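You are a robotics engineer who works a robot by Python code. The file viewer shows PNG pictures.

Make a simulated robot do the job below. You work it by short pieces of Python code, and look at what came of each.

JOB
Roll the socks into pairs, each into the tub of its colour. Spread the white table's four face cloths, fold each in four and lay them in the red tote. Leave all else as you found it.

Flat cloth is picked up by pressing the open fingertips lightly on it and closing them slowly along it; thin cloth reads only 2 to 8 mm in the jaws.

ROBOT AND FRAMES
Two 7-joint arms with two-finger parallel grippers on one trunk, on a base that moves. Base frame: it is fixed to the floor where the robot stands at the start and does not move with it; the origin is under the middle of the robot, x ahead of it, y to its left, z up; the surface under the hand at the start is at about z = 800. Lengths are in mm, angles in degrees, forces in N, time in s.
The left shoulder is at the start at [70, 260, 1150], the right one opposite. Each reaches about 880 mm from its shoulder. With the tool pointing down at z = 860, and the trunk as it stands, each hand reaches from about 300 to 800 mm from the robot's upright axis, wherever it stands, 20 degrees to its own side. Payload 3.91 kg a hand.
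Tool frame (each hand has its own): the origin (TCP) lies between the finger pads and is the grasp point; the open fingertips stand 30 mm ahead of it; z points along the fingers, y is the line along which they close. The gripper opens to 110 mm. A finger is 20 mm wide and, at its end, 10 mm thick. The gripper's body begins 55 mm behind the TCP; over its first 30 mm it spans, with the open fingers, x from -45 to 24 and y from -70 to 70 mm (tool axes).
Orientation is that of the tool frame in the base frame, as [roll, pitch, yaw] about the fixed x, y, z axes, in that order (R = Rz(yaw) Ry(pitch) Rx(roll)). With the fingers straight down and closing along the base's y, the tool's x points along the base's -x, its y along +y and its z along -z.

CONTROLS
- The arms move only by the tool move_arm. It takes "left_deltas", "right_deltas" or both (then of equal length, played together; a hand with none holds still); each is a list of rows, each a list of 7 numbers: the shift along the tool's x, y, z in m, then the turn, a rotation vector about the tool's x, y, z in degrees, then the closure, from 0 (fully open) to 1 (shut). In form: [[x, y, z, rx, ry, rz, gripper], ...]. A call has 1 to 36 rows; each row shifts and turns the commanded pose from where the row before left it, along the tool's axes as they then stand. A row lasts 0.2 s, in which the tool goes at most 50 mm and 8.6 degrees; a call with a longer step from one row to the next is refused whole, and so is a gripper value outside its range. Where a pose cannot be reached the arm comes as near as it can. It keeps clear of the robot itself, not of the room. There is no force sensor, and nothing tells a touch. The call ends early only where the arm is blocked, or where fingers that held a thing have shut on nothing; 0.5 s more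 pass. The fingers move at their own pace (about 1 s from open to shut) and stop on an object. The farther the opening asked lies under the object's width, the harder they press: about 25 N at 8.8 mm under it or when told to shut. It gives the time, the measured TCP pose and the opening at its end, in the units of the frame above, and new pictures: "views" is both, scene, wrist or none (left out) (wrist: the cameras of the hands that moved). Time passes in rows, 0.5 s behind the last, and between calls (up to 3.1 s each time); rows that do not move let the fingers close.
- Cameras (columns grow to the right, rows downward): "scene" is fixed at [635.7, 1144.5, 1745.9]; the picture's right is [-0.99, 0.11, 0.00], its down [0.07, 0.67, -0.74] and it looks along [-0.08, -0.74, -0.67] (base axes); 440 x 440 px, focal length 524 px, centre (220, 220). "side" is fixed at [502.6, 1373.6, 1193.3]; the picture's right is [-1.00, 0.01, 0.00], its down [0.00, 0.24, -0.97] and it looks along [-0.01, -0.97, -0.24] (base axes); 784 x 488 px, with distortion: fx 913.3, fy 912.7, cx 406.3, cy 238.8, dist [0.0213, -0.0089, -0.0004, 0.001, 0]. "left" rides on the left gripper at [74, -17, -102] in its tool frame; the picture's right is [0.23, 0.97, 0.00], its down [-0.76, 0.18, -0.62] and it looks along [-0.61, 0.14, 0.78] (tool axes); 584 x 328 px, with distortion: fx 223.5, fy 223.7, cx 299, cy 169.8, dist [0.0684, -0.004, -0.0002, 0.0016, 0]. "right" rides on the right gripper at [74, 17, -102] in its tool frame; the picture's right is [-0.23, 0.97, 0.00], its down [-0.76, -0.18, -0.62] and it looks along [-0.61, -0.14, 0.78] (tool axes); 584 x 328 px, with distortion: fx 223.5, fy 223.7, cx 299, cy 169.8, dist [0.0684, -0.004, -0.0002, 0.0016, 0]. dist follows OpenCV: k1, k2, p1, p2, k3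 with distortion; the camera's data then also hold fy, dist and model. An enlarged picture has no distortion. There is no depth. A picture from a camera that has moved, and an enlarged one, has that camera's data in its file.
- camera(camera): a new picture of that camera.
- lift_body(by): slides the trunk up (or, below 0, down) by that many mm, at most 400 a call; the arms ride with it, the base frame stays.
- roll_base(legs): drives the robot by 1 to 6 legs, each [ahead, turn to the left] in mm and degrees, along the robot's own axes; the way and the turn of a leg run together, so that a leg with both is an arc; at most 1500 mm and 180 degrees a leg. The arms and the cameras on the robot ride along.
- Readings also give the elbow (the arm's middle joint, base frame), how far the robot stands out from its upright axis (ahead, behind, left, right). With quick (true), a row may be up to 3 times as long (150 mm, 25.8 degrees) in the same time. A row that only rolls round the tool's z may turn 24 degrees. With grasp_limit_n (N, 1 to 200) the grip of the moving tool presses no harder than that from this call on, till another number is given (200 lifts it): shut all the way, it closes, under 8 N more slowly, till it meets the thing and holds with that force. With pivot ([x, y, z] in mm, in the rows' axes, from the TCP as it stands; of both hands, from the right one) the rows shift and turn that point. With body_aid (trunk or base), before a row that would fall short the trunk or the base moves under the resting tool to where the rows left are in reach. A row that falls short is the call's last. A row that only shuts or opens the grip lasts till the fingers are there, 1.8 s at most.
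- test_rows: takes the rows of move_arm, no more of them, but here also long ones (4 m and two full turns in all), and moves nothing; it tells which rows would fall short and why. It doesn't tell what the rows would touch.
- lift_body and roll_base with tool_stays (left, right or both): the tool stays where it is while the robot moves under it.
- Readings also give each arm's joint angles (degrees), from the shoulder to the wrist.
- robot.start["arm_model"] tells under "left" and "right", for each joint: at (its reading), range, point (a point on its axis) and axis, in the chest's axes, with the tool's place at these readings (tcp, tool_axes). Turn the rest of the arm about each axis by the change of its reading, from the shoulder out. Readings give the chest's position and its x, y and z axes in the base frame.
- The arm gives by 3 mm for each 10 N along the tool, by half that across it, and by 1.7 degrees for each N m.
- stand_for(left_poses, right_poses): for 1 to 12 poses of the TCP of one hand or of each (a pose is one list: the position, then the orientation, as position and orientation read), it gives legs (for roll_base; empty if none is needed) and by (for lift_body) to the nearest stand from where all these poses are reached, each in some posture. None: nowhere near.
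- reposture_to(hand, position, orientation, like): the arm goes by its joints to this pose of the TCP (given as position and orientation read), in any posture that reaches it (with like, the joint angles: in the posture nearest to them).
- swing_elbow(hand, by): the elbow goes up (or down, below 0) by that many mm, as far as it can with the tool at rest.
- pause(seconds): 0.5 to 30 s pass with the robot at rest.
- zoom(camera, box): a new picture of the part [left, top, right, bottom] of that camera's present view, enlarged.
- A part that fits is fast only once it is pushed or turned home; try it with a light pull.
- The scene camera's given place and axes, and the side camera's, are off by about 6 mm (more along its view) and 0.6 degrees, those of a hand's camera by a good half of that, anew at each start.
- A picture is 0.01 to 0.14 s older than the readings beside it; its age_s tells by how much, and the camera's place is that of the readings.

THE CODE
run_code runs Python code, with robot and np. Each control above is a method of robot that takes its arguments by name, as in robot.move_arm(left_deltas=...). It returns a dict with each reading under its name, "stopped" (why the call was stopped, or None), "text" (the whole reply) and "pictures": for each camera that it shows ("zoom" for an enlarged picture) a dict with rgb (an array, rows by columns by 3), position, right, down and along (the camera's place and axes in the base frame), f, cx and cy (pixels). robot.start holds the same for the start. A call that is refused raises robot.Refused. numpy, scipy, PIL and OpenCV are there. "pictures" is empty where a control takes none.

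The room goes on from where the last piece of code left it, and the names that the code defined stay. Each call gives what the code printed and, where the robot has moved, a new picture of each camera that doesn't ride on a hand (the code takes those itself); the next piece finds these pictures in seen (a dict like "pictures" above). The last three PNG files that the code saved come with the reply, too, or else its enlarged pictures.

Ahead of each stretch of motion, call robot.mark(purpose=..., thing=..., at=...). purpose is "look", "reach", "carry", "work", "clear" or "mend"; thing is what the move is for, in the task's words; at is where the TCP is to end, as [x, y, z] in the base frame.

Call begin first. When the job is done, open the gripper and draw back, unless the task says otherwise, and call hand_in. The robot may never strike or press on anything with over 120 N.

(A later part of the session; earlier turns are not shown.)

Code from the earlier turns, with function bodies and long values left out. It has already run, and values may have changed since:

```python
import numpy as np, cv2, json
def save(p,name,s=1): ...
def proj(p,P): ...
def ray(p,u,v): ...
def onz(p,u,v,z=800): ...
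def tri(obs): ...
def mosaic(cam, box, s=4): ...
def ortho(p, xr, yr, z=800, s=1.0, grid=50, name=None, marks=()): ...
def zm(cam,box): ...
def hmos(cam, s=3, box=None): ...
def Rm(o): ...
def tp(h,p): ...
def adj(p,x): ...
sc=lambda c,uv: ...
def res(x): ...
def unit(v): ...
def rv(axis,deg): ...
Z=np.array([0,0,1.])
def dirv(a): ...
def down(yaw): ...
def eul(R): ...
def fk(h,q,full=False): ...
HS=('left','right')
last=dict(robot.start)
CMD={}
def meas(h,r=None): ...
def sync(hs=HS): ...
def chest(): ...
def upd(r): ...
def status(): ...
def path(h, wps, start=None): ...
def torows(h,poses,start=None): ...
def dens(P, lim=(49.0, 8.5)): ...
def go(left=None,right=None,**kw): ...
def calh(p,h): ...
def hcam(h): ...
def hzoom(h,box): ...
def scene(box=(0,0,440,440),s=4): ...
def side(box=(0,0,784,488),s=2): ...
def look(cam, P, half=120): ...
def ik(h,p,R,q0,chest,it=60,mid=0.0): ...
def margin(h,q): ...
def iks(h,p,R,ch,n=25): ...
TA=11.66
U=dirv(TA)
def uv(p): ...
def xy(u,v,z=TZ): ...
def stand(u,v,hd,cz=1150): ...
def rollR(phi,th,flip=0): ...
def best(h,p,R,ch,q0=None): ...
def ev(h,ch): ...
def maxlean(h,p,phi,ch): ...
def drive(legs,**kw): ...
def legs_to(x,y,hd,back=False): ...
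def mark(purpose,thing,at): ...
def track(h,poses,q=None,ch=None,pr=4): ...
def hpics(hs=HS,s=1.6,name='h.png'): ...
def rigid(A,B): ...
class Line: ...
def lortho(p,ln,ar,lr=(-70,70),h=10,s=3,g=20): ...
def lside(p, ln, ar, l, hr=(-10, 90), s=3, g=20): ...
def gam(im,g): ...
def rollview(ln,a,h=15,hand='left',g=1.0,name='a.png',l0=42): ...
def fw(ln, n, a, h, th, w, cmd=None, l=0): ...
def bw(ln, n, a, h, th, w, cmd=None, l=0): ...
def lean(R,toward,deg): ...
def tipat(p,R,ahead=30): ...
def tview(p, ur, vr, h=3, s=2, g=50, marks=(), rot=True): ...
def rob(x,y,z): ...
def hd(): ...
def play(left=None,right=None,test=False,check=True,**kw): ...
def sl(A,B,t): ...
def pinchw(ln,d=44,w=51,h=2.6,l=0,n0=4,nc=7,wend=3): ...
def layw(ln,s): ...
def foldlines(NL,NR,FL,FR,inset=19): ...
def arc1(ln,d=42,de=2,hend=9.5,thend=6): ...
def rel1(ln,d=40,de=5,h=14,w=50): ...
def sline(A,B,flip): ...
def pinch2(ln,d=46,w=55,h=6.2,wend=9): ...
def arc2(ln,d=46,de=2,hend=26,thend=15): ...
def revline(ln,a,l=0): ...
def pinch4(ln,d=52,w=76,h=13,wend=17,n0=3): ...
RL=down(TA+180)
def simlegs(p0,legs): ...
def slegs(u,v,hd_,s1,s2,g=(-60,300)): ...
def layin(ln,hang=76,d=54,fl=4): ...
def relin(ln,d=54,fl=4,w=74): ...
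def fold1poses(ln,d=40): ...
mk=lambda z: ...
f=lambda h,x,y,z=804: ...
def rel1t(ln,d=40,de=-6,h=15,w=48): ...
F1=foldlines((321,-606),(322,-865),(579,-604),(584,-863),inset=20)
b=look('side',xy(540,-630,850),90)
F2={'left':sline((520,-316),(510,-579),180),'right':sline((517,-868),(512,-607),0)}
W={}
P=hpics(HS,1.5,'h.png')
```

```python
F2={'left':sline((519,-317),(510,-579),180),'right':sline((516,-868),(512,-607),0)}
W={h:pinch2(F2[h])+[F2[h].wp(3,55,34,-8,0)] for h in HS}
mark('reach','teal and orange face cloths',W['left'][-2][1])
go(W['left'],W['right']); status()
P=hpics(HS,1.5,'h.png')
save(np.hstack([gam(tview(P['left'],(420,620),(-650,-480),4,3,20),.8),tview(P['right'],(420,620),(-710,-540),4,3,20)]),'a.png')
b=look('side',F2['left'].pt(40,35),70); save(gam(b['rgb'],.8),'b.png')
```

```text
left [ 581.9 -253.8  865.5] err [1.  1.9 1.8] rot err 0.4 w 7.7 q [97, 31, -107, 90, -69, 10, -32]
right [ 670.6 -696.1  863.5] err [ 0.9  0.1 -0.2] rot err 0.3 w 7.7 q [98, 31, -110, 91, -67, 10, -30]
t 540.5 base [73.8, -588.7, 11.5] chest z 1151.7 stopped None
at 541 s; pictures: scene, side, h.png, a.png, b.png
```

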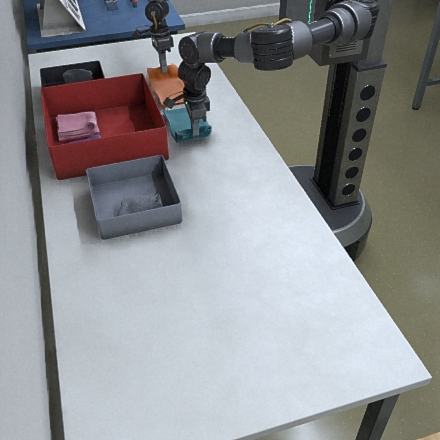

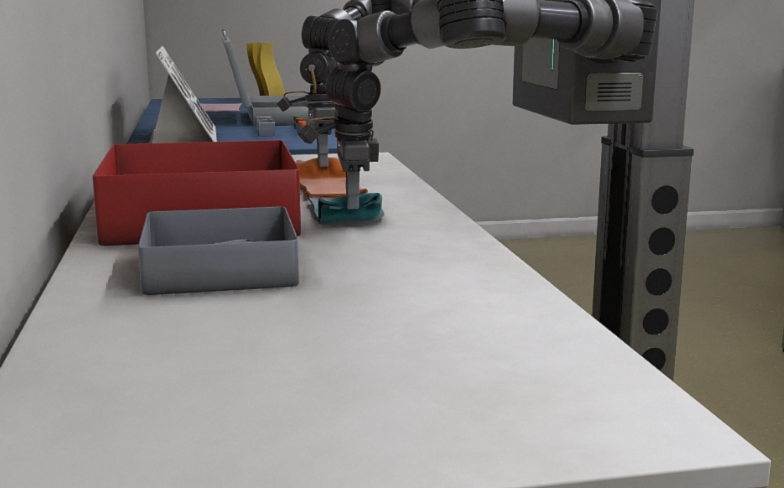

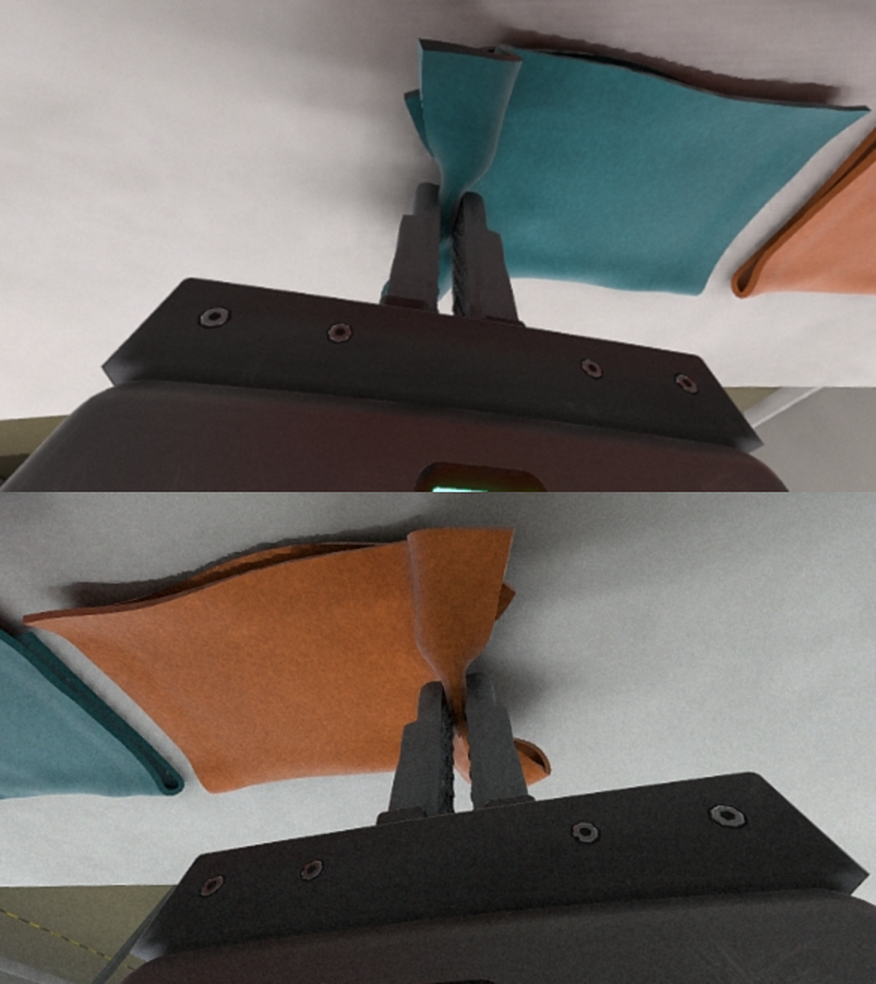

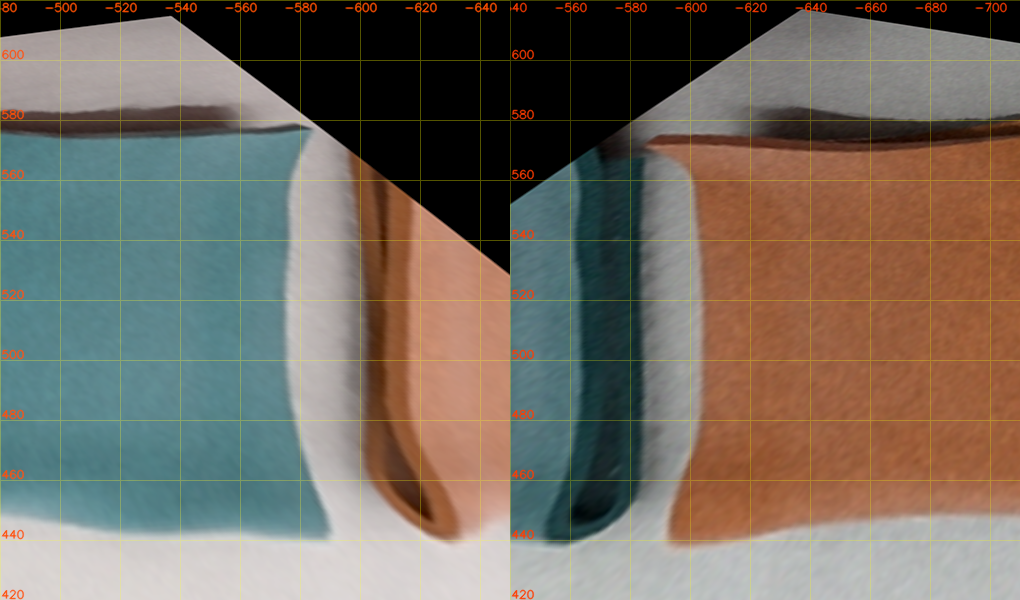

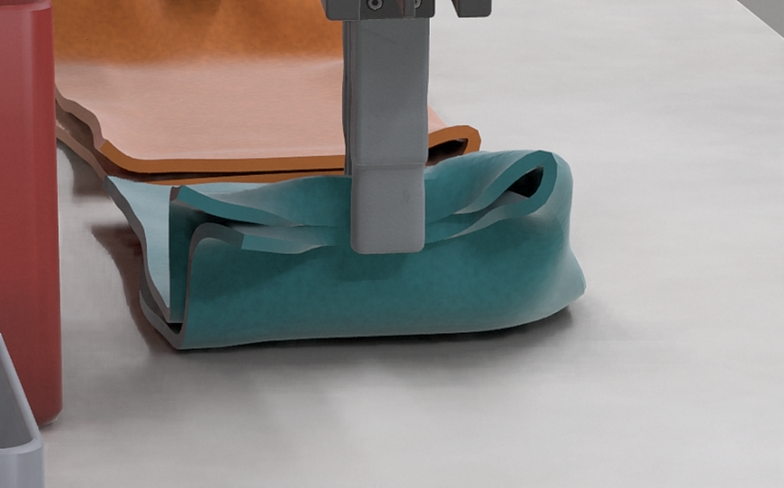

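```python
ln=F2['left']; ln.L=258; F2['right'].L=260
W=arc2(ln,de=2,hend=30,thend=12)
mark('work','teal face cloth: second fold',W[-1][1])
go(W,None); status()
P=hpics(HS,1.5,'h.png')
save(gam(tview(P['left'],(420,620),(-640,-410),6,3,20),.8),'b.png')
```

```text
left [ 610.4 -421.7  860.3] err [1. 1. 1.] rot err 0.4 w 7.3 q [102, -7, -122, 73, -73, 18, -14]
right [ 671.  -696.4  863.4] err [ 1.3 -0.2 -0.3] rot err 0.3 w 7.7 q [98, 31, -110, 91, -67, 10, -30]
t 543.2 base [73.8, -588.7, 11.5] chest z 1151.4 stopped None
at 543 s; pictures: scene, side, h.png, b.png
```

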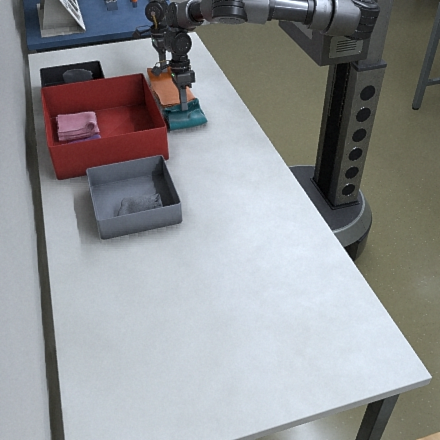

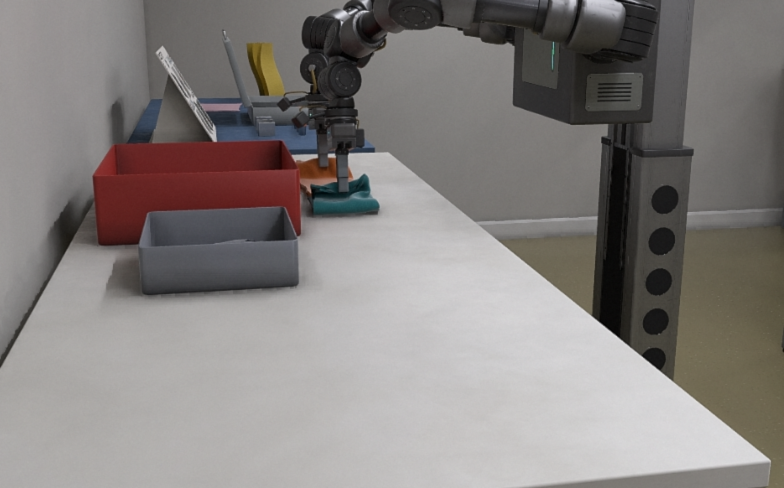

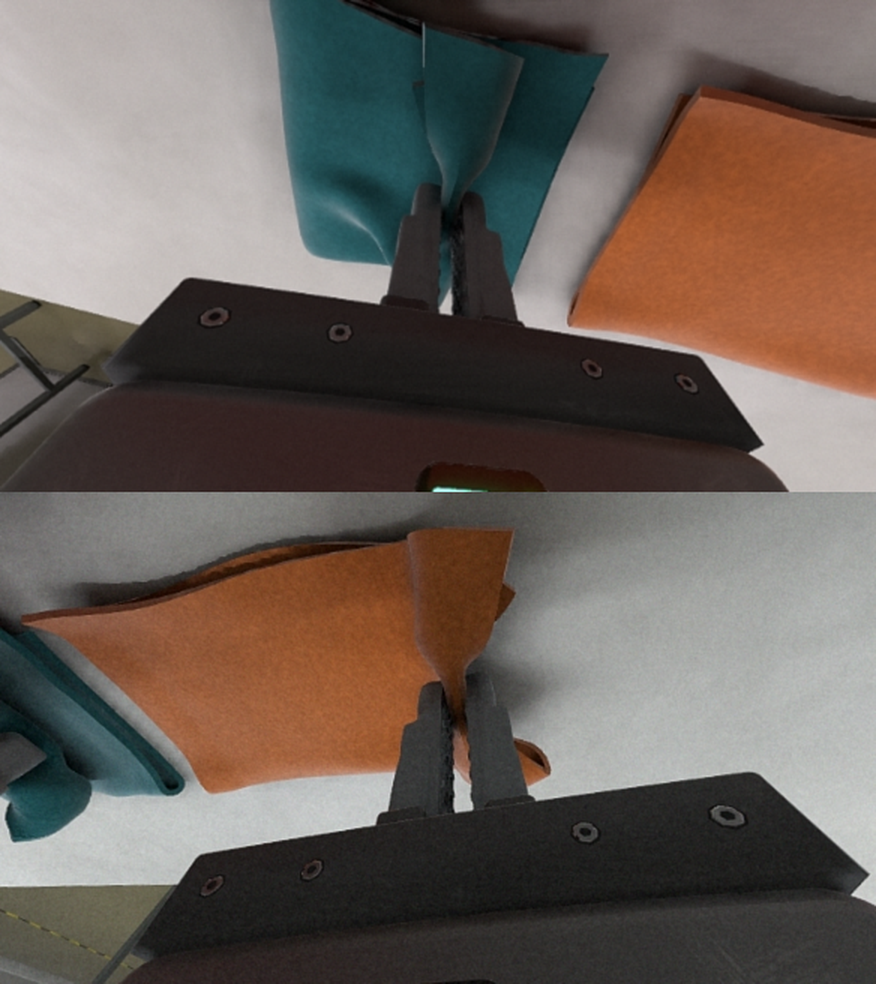

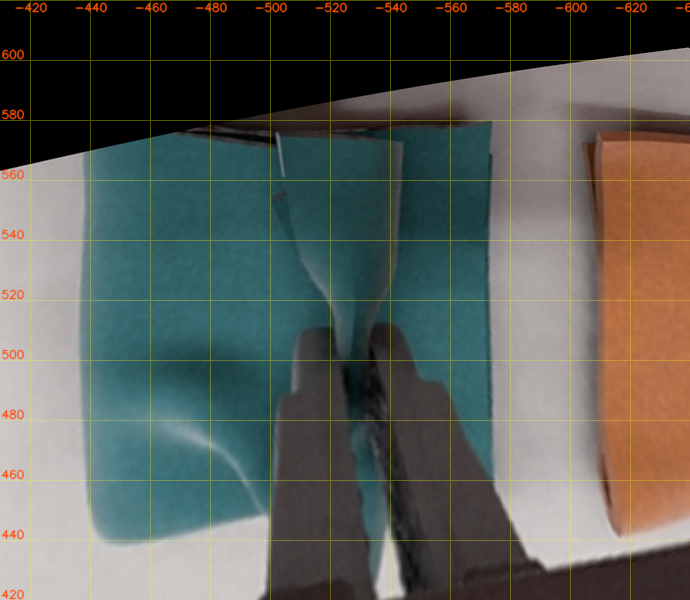

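```python
W=[bw(ln,6,212,27,6,58),bw(ln,1,212,27,6,58)]
go(W,None); status()
P=hpics(HS,1.5,'h.png')
save(gam(tview(P['left'],(420,620),(-640,-410),16,3,20),.8),'b.png')
z=hzoom('right',[0,80,160,250]); save(gam(z['rgb'],.55),'a.png',1.5)
```

```text
left [ 613.7 -444.6  854.8] err [0.3 1.5 1. ] rot err 0.4 w 57.7 q [101, -6, -119, 74, -70, 17, -13]
right [ 671.  -696.3  863.4] err [ 1.3 -0.1 -0.3] rot err 0.2 w 7.7 q [98, 31, -110, 91, -67, 10, -30]
t 544.7 base [73.8, -588.7, 11.5] chest z 1151.4 stopped None
at 545 s; pictures: scene, side, h.png, b.png, a.png
```

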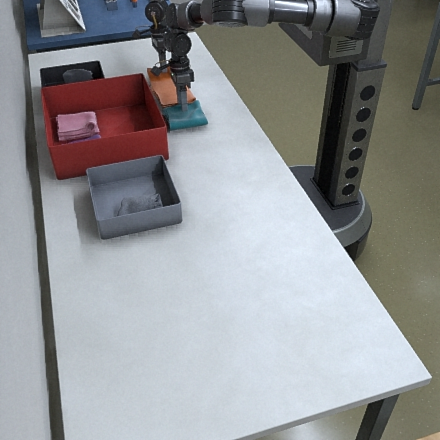

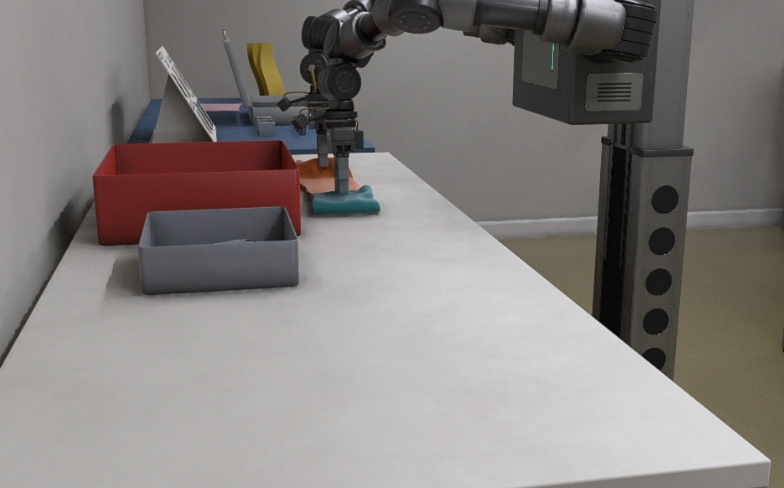

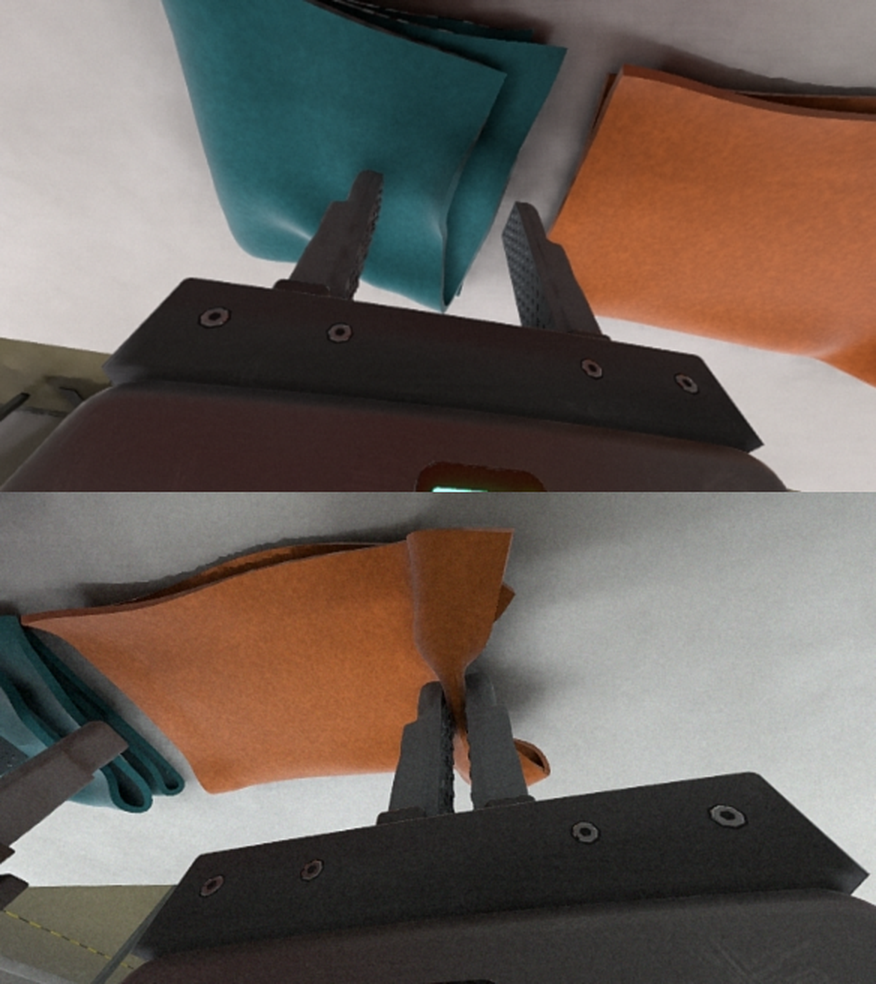

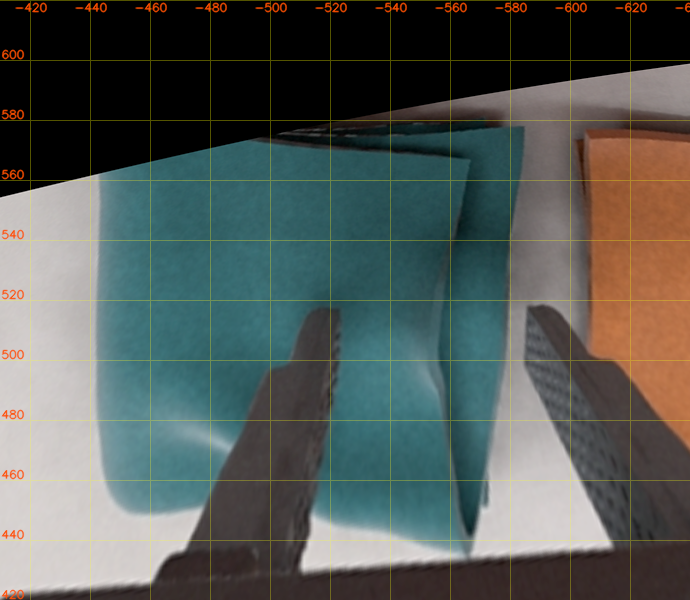

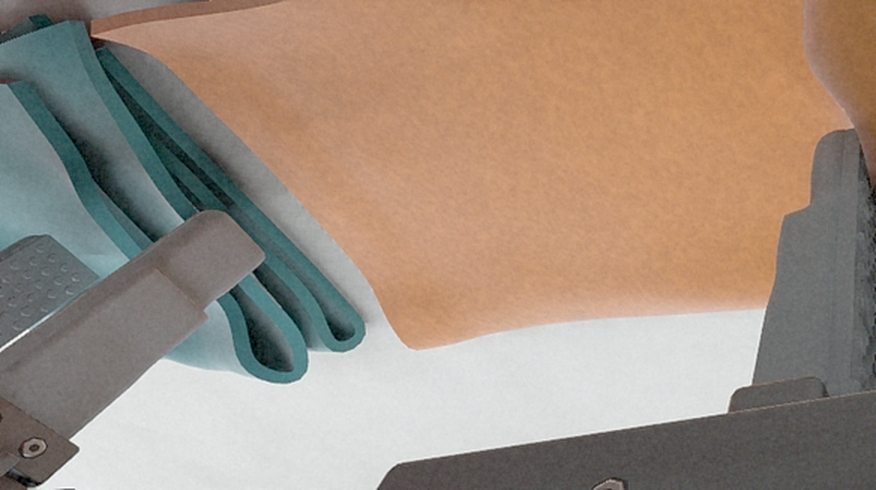

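```python
F4={'left':revline(F2['left'],257)}
W=pinch4(F4['left'],d=57,w=71,h=13.5,n0=2)+[F4['left'].wp(3,64,45,-12,0)]
mark('reach','folded teal face cloth',W[-2][1])
go(W,None); status()
P=hpics(HS,1.5,'h.png')
b=look('side',F2['left'].pt(200,40),70); save(gam(b['rgb'],.8),'b.png')
```

```text
left [ 606.9 -400.7  875.8] err [1.  1.3 1.5] rot err 0.4 w 12.6 q [104, -4, -121, 76, -74, 18, -14]
right [ 671.1 -696.7  863.2] err [ 1.4 -0.5 -0.5] rot err 0.2 w 7.7 q [98, 31, -110, 91, -67, 10, -30]
t 550.0 base [73.8, -588.7, 11.5] chest z 1151.4 stopped None
at 550 s; pictures: scene, side, h.png, b.png
```

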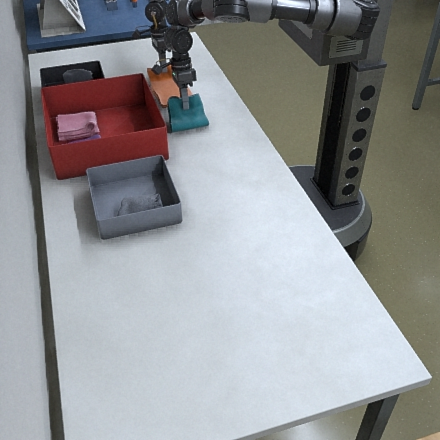

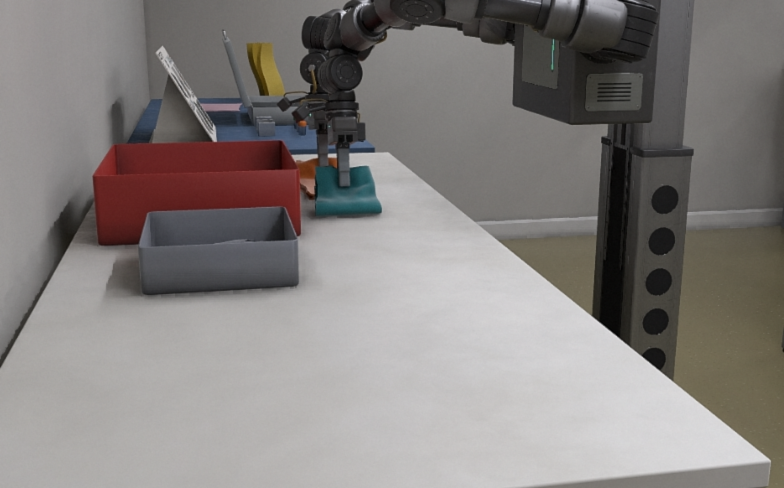

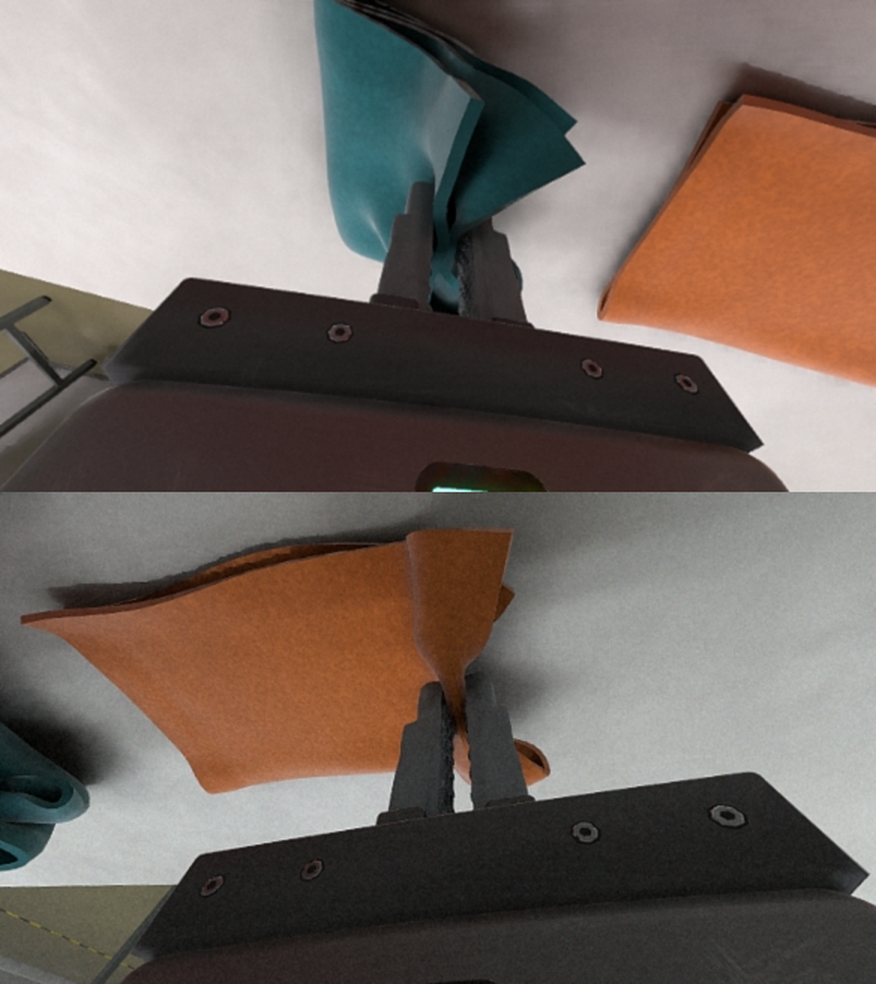

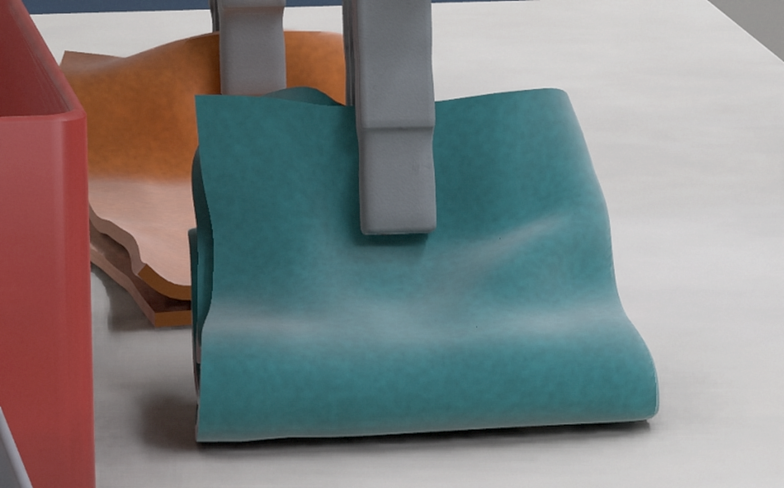

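```python
ln=F2['right']
L=[F4['left'].wp(3,80,115,-5,0),(8,tipat(xy(515,-342,1035),RL),RL,0)]
Wr=[(2,None,None,0)]+arc2(ln,de=2,hend=30,thend=12)
mark('work','orange face cloth: second fold',Wr[-1][1])
go(L,Wr); status()
P=hpics(HS,1.5,'h.png')
save(tview(P['right'],(420,620),(-780,-560),6,3,20),'a.png')
b=look('side',xy(515,-342,1010),85); save(gam(b['rgb'],.8),'b.png')
```

```text
left [ 573.7 -229.8 1067.1] err [0.2 1.1 2.1] rot err 0.4 w 12.6 q [130, 24, -127, 91, -71, 35, -29]
right [ 633.2 -528.9  858.7] err [ 0.7 -0.  -0.6] rot err 0.2 w 7.3 q [102, -8, -124, 72, -71, 20, -13]
t 552.7 base [73.8, -588.7, 11.5] chest z 1151.2 stopped None
at 554 s; pictures: scene, side, h.png, a.png, b.png
```

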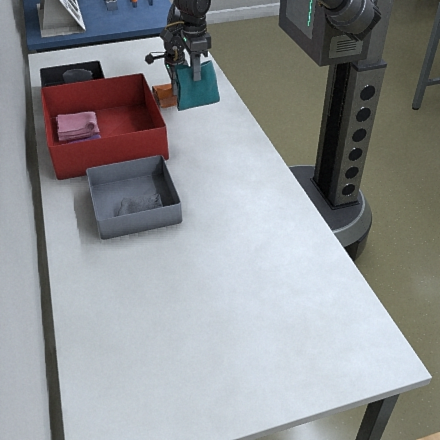

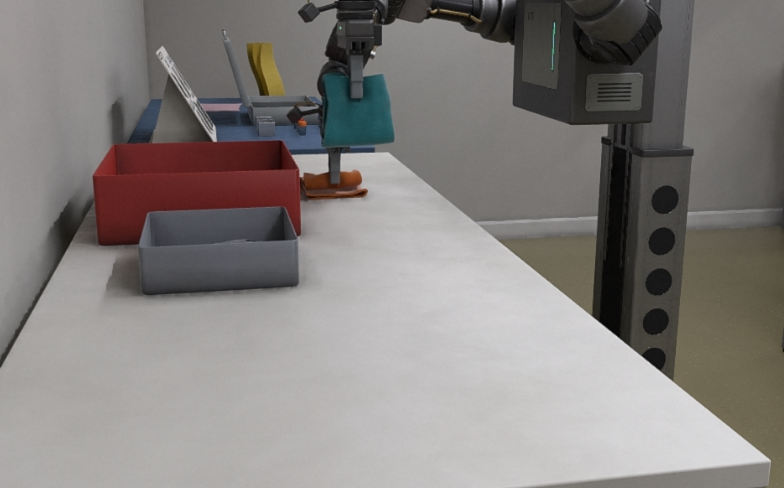

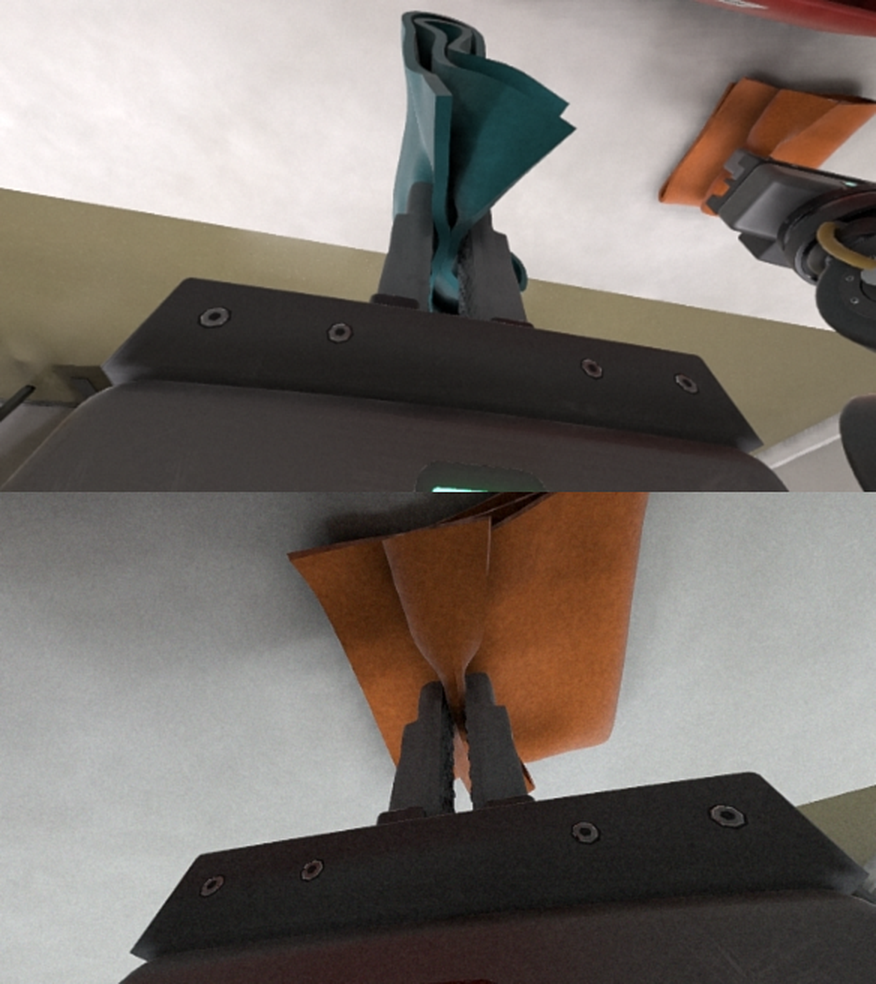

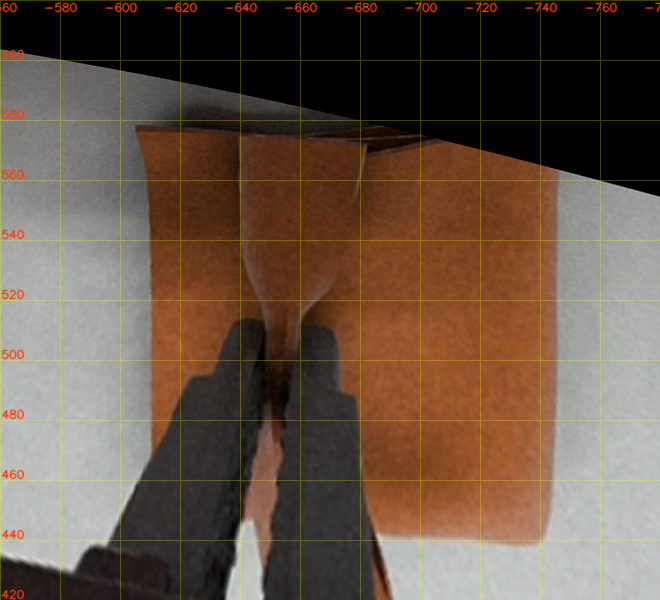

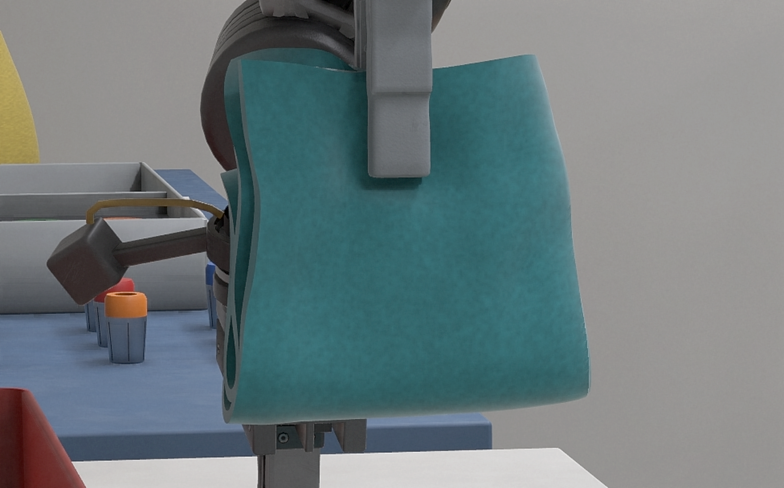

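```python
W=[bw(ln,6,213,27,6,58),bw(ln,1,213,27,6,58)]
go(None,W); status()
P=hpics(['right'],1.5,'h.png')
save(tview(P['right'],(420,620),(-780,-560),16,3,20),'a.png')
b=look('side',ln.pt(240,20),60); save(gam(b['rgb'],.8),'b.png')
```

```text
left [ 573.7 -229.8 1066.9] err [0.2 1.1 1.9] rot err 0.4 w 12.6 q [130, 24, -127, 91, -71, 35, -29]
right [ 628.9 -506.9  852.5] err [ 1.3 -0.2 -1.3] rot err 0.4 w 57.7 q [101, -7, -122, 72, -68, 19, -12]
t 555.4 base [73.8, -588.7, 11.5] chest z 1151.2 stopped None
at 556 s; pictures: scene, side, h.png, a.png, b.png
```

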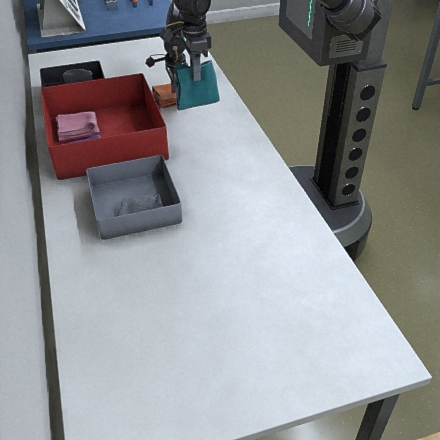

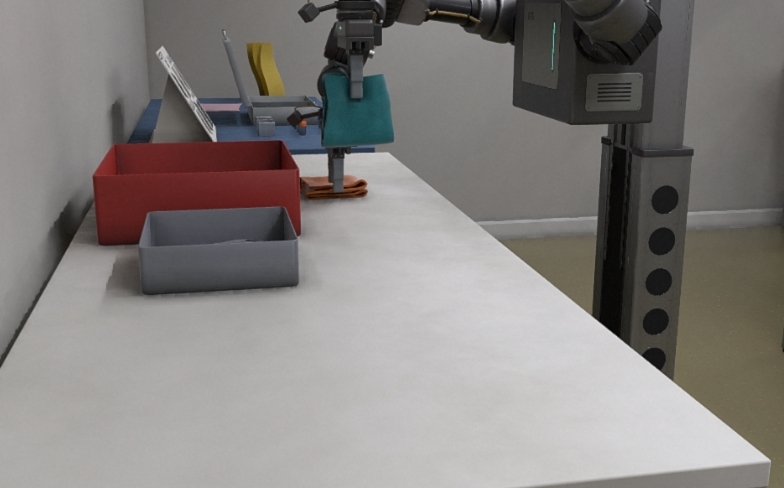

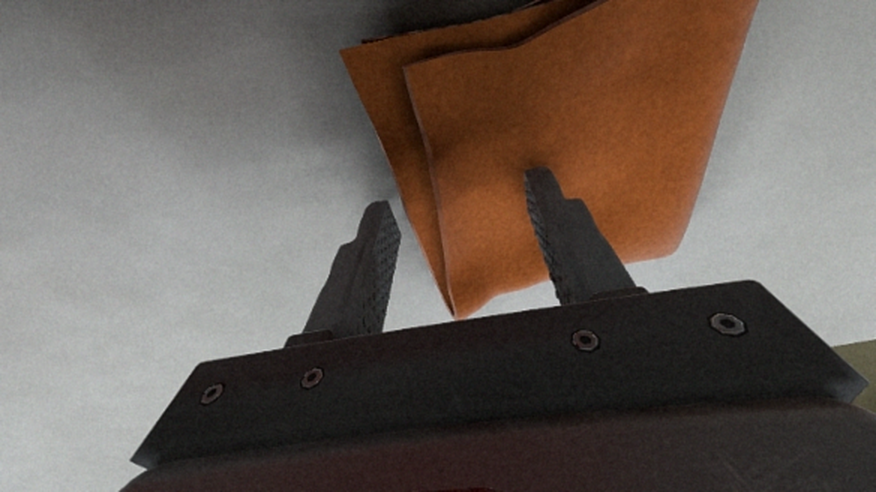

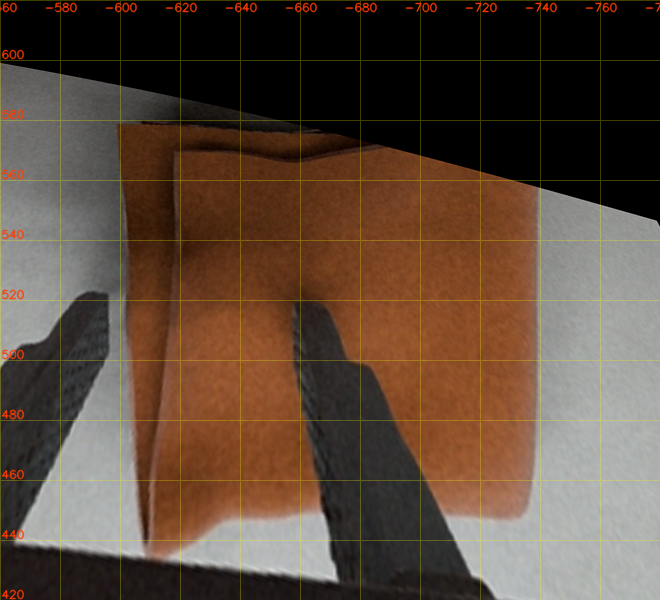

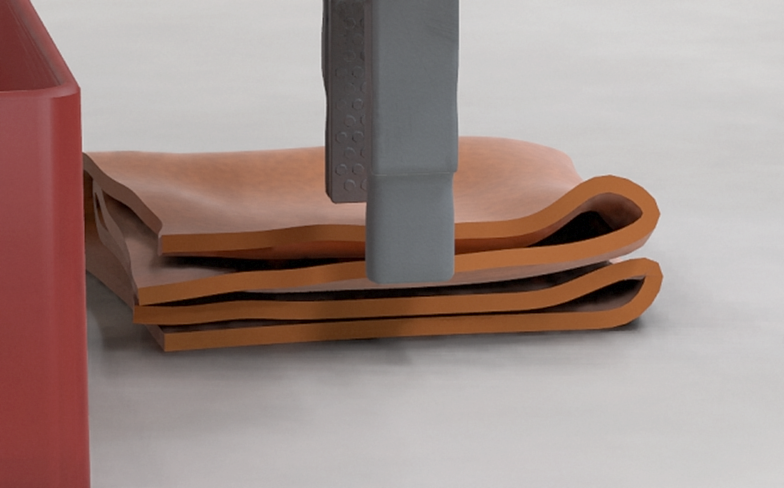

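```python
F4['right']=revline(F2['right'],259)
W=pinch4(F4['right'],d=57,w=72,h=13.5,n0=2)+[F4['right'].wp(3,64,45,-12,0)]
mark('reach','folded orange face cloth',W[-2][1])
go(None,W); status()
P=hpics(['right'],1.5,'h.png')
b=look('side',ln.pt(220,40),60); save(gam(b['rgb'],.8),'b.png')
TL=Line(xy(708,-450),TA+90,0); TR=Line(xy(708,-497),TA-90,180)
def layposes(T): return [T.wp(1,118,225,-3),T.wp(1,118,92,-5),T.wp(1,56,29,-8),fw(T,1,63,29,-3,70),T.wp(1,28,160,-3)]
for bu in (120,150,180,210):
    ch=stand(bu,-591.5,TA); print(bu,[[int(best(h,w[1],w[2],ch)[0]) for w in layposes(T)] for h,T in(('left',TL),('right',TR))])
```

```text
left [ 573.9 -230.  1066.8] err [0.4 0.9 1.8] rot err 0.4 w 12.6 q [130, 24, -127, 91, -71, 35, -29]
right [ 638.4 -549.3  874.1] err [ 1.3  0.1 -0.2] rot err 0.4 w 13.6 q [104, -5, -123, 76, -73, 19, -13]
t 561.0 base [73.8, -588.7, 11.5] chest z 1151.2 stopped None
120 [[10, 12, 12, 14, 13], [12, 13, -8, -8, -13]]
150 [[10, 12, 13, 15, 14], [15, 14, 2, 2, 2]]
180 [[10, 12, 14, 15, 15], [16, 16, 5, 5, 5]]
210 [[11, 13, 14, 16, 15], [17, 17, 6, 7, 7]]
at 561 s; pictures: scene, side, h.png, b.png
```

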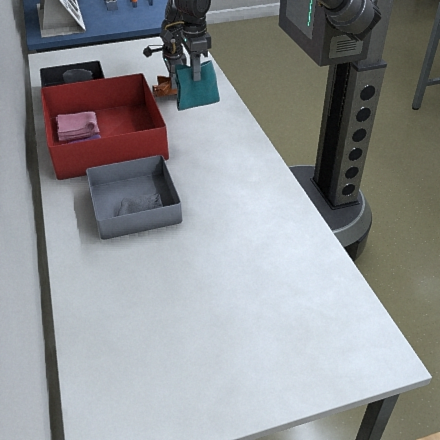

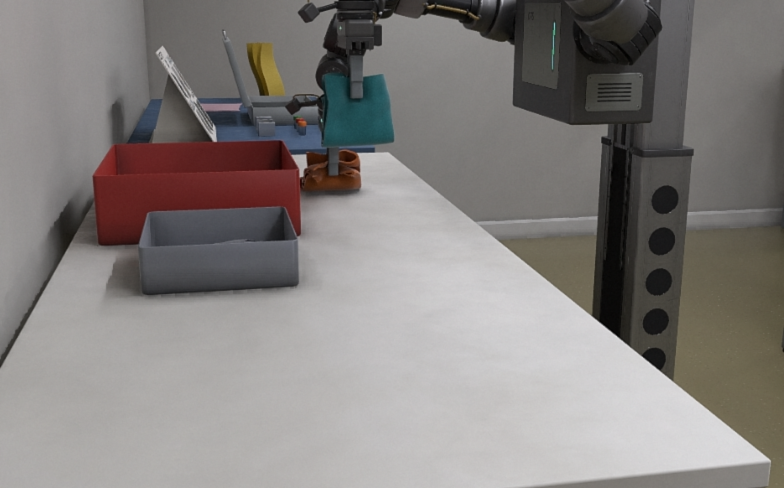

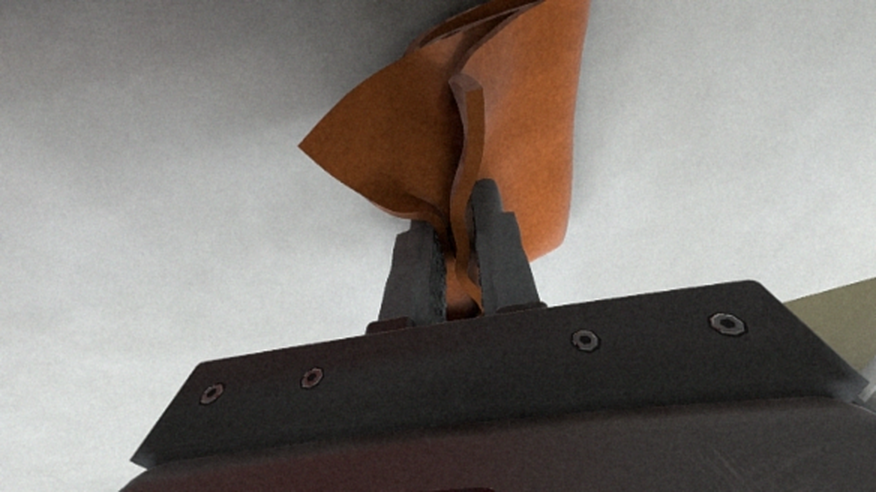

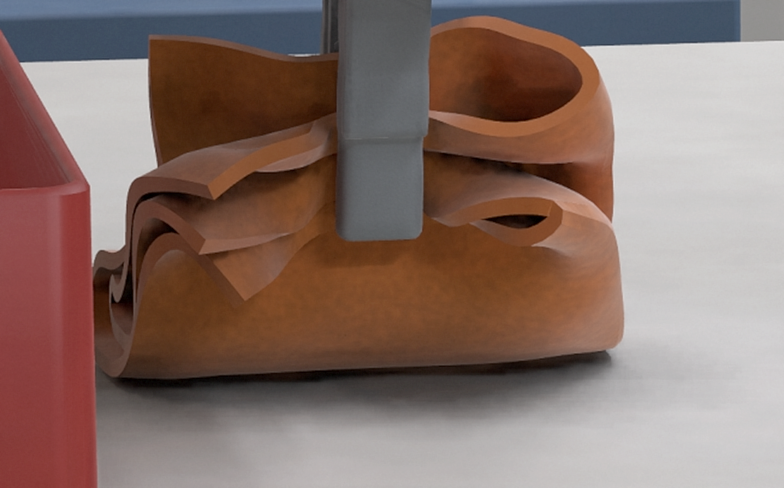

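```python
W=[F4['right'].wp(3,80,115,-5,0),(5,tipat(xy(465,-680,1038),RL),RL,0)]
mark('carry','folded teal and orange face cloths',TL.wp(1,56,29,-8)[1])
go(None,W)
r=drive([[248,0]]); print(r['stopped'],uv(last['robot x, y, heading']),last['robot x, y, heading'][2]-TA)
W=[TL.wp(3,119,215,-2,0)]
go(W,None); status()
P=hpics(HS,1.5,'h.png')
b=look('side',xy(708,-335,980),100); save(gam(b['rgb'],.8),'b.png')
```

```text
None [ 202.30647671 -595.57711464] -0.35999999999999943
left [ 759.4 -180.9 1047.7] err [-1.1  1.2  2.7] rot err 0.4 w 12.6 q [131, 31, -124, 108, -72, 29, -19]
right [ 836.8 -526.3 1067.5] err [-0.5 -0.3  0.2] rot err 0.4 w 12.6 q [128, 9, -115, 96, -69, 35, -5]
t 566.9 base [318.3, -542.4, 11.3] chest z 1152.0 stopped None
at 568 s; pictures: scene, side, h.png, b.png
```

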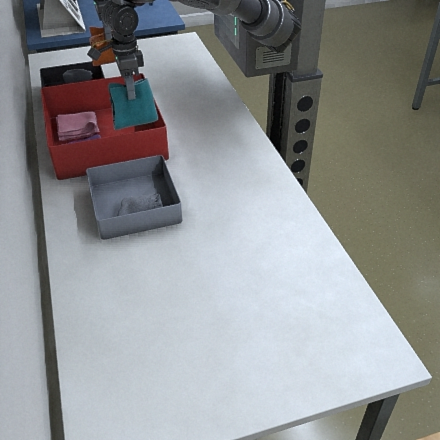

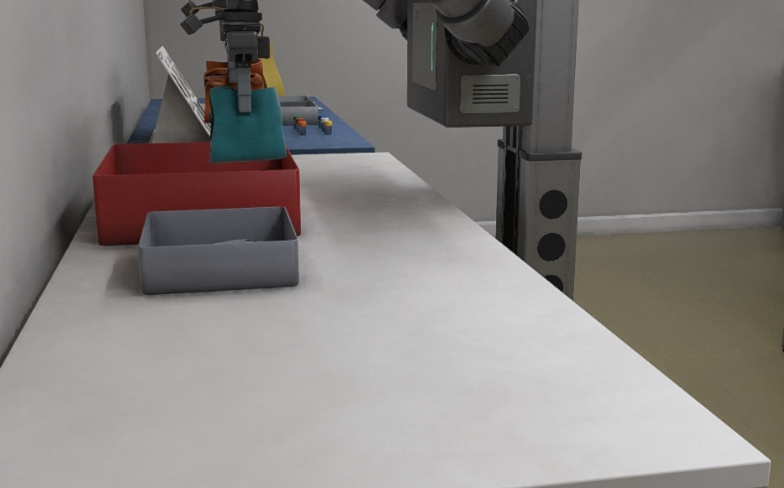

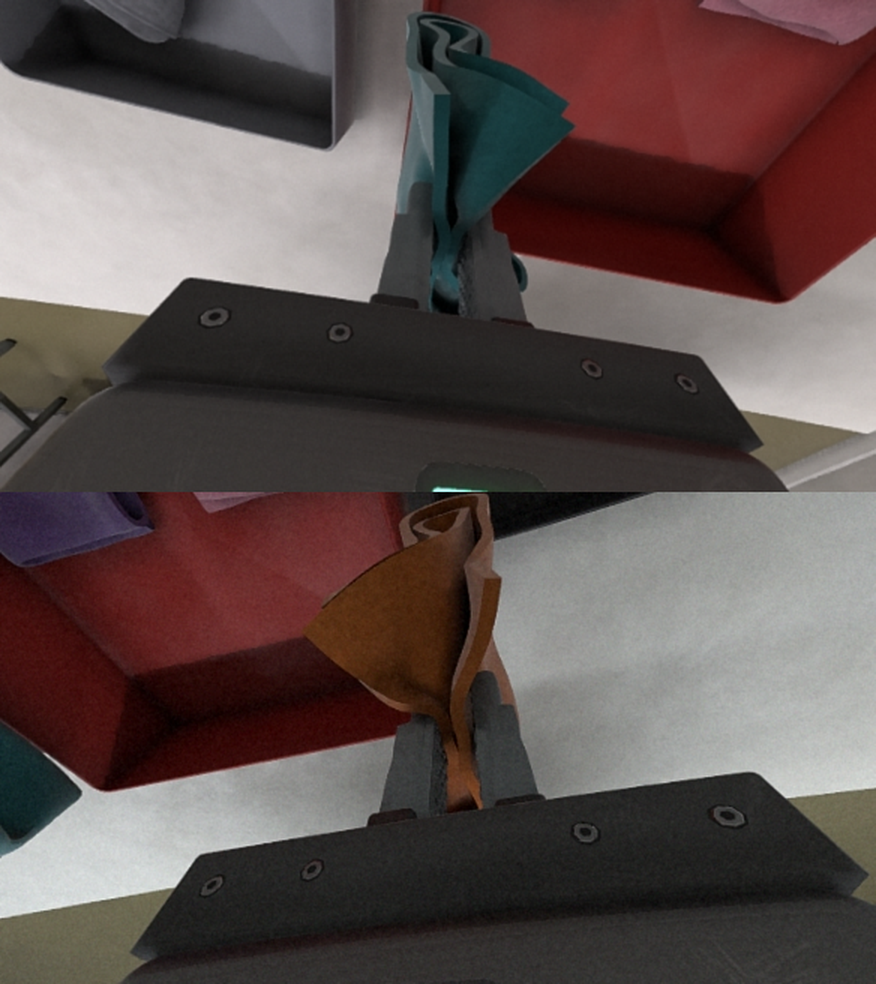

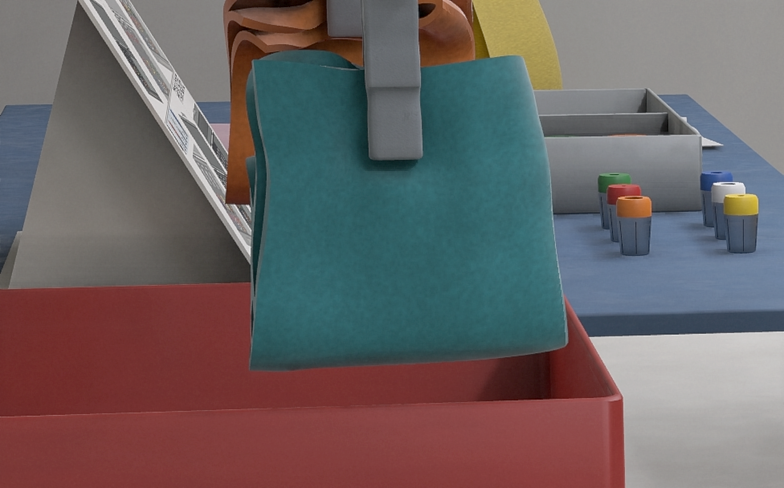

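```python
W=[TL.wp(5,116,90,-5,0),TL.wp(3,90,60,-8,0),TL.wp(3,55,29,-8,0),fw(TL,5,62,29,-3,72),fw(TL,1,62,29,-3,72)]
go(W,None); status()
P=hpics(HS,1.5,'h.png')
save(gam(tview(P['left'],(600,820),(-520,-280),20,3,20),.8),'b.png')
z=hzoom('right',[0,0,200,200]); save(gam(z['rgb'],.5),'a.png',1.6)
```

```text
left [ 778.7 -272.6  859.3] err [-0.7  1.1  2.2] rot err 0.5 w 71.8 q [107, 17, -125, 105, -61, 8, -5]
right [ 836.6 -526.4 1067.6] err [-0.7 -0.4  0.3] rot err 0.4 w 12.6 q [128, 9, -115, 96, -69, 35, -5]
t 571.2 base [318.3, -542.4, 11.3] chest z 1151.7 stopped None
at 571 s; pictures: scene, side, h.png, b.png, a.png
```

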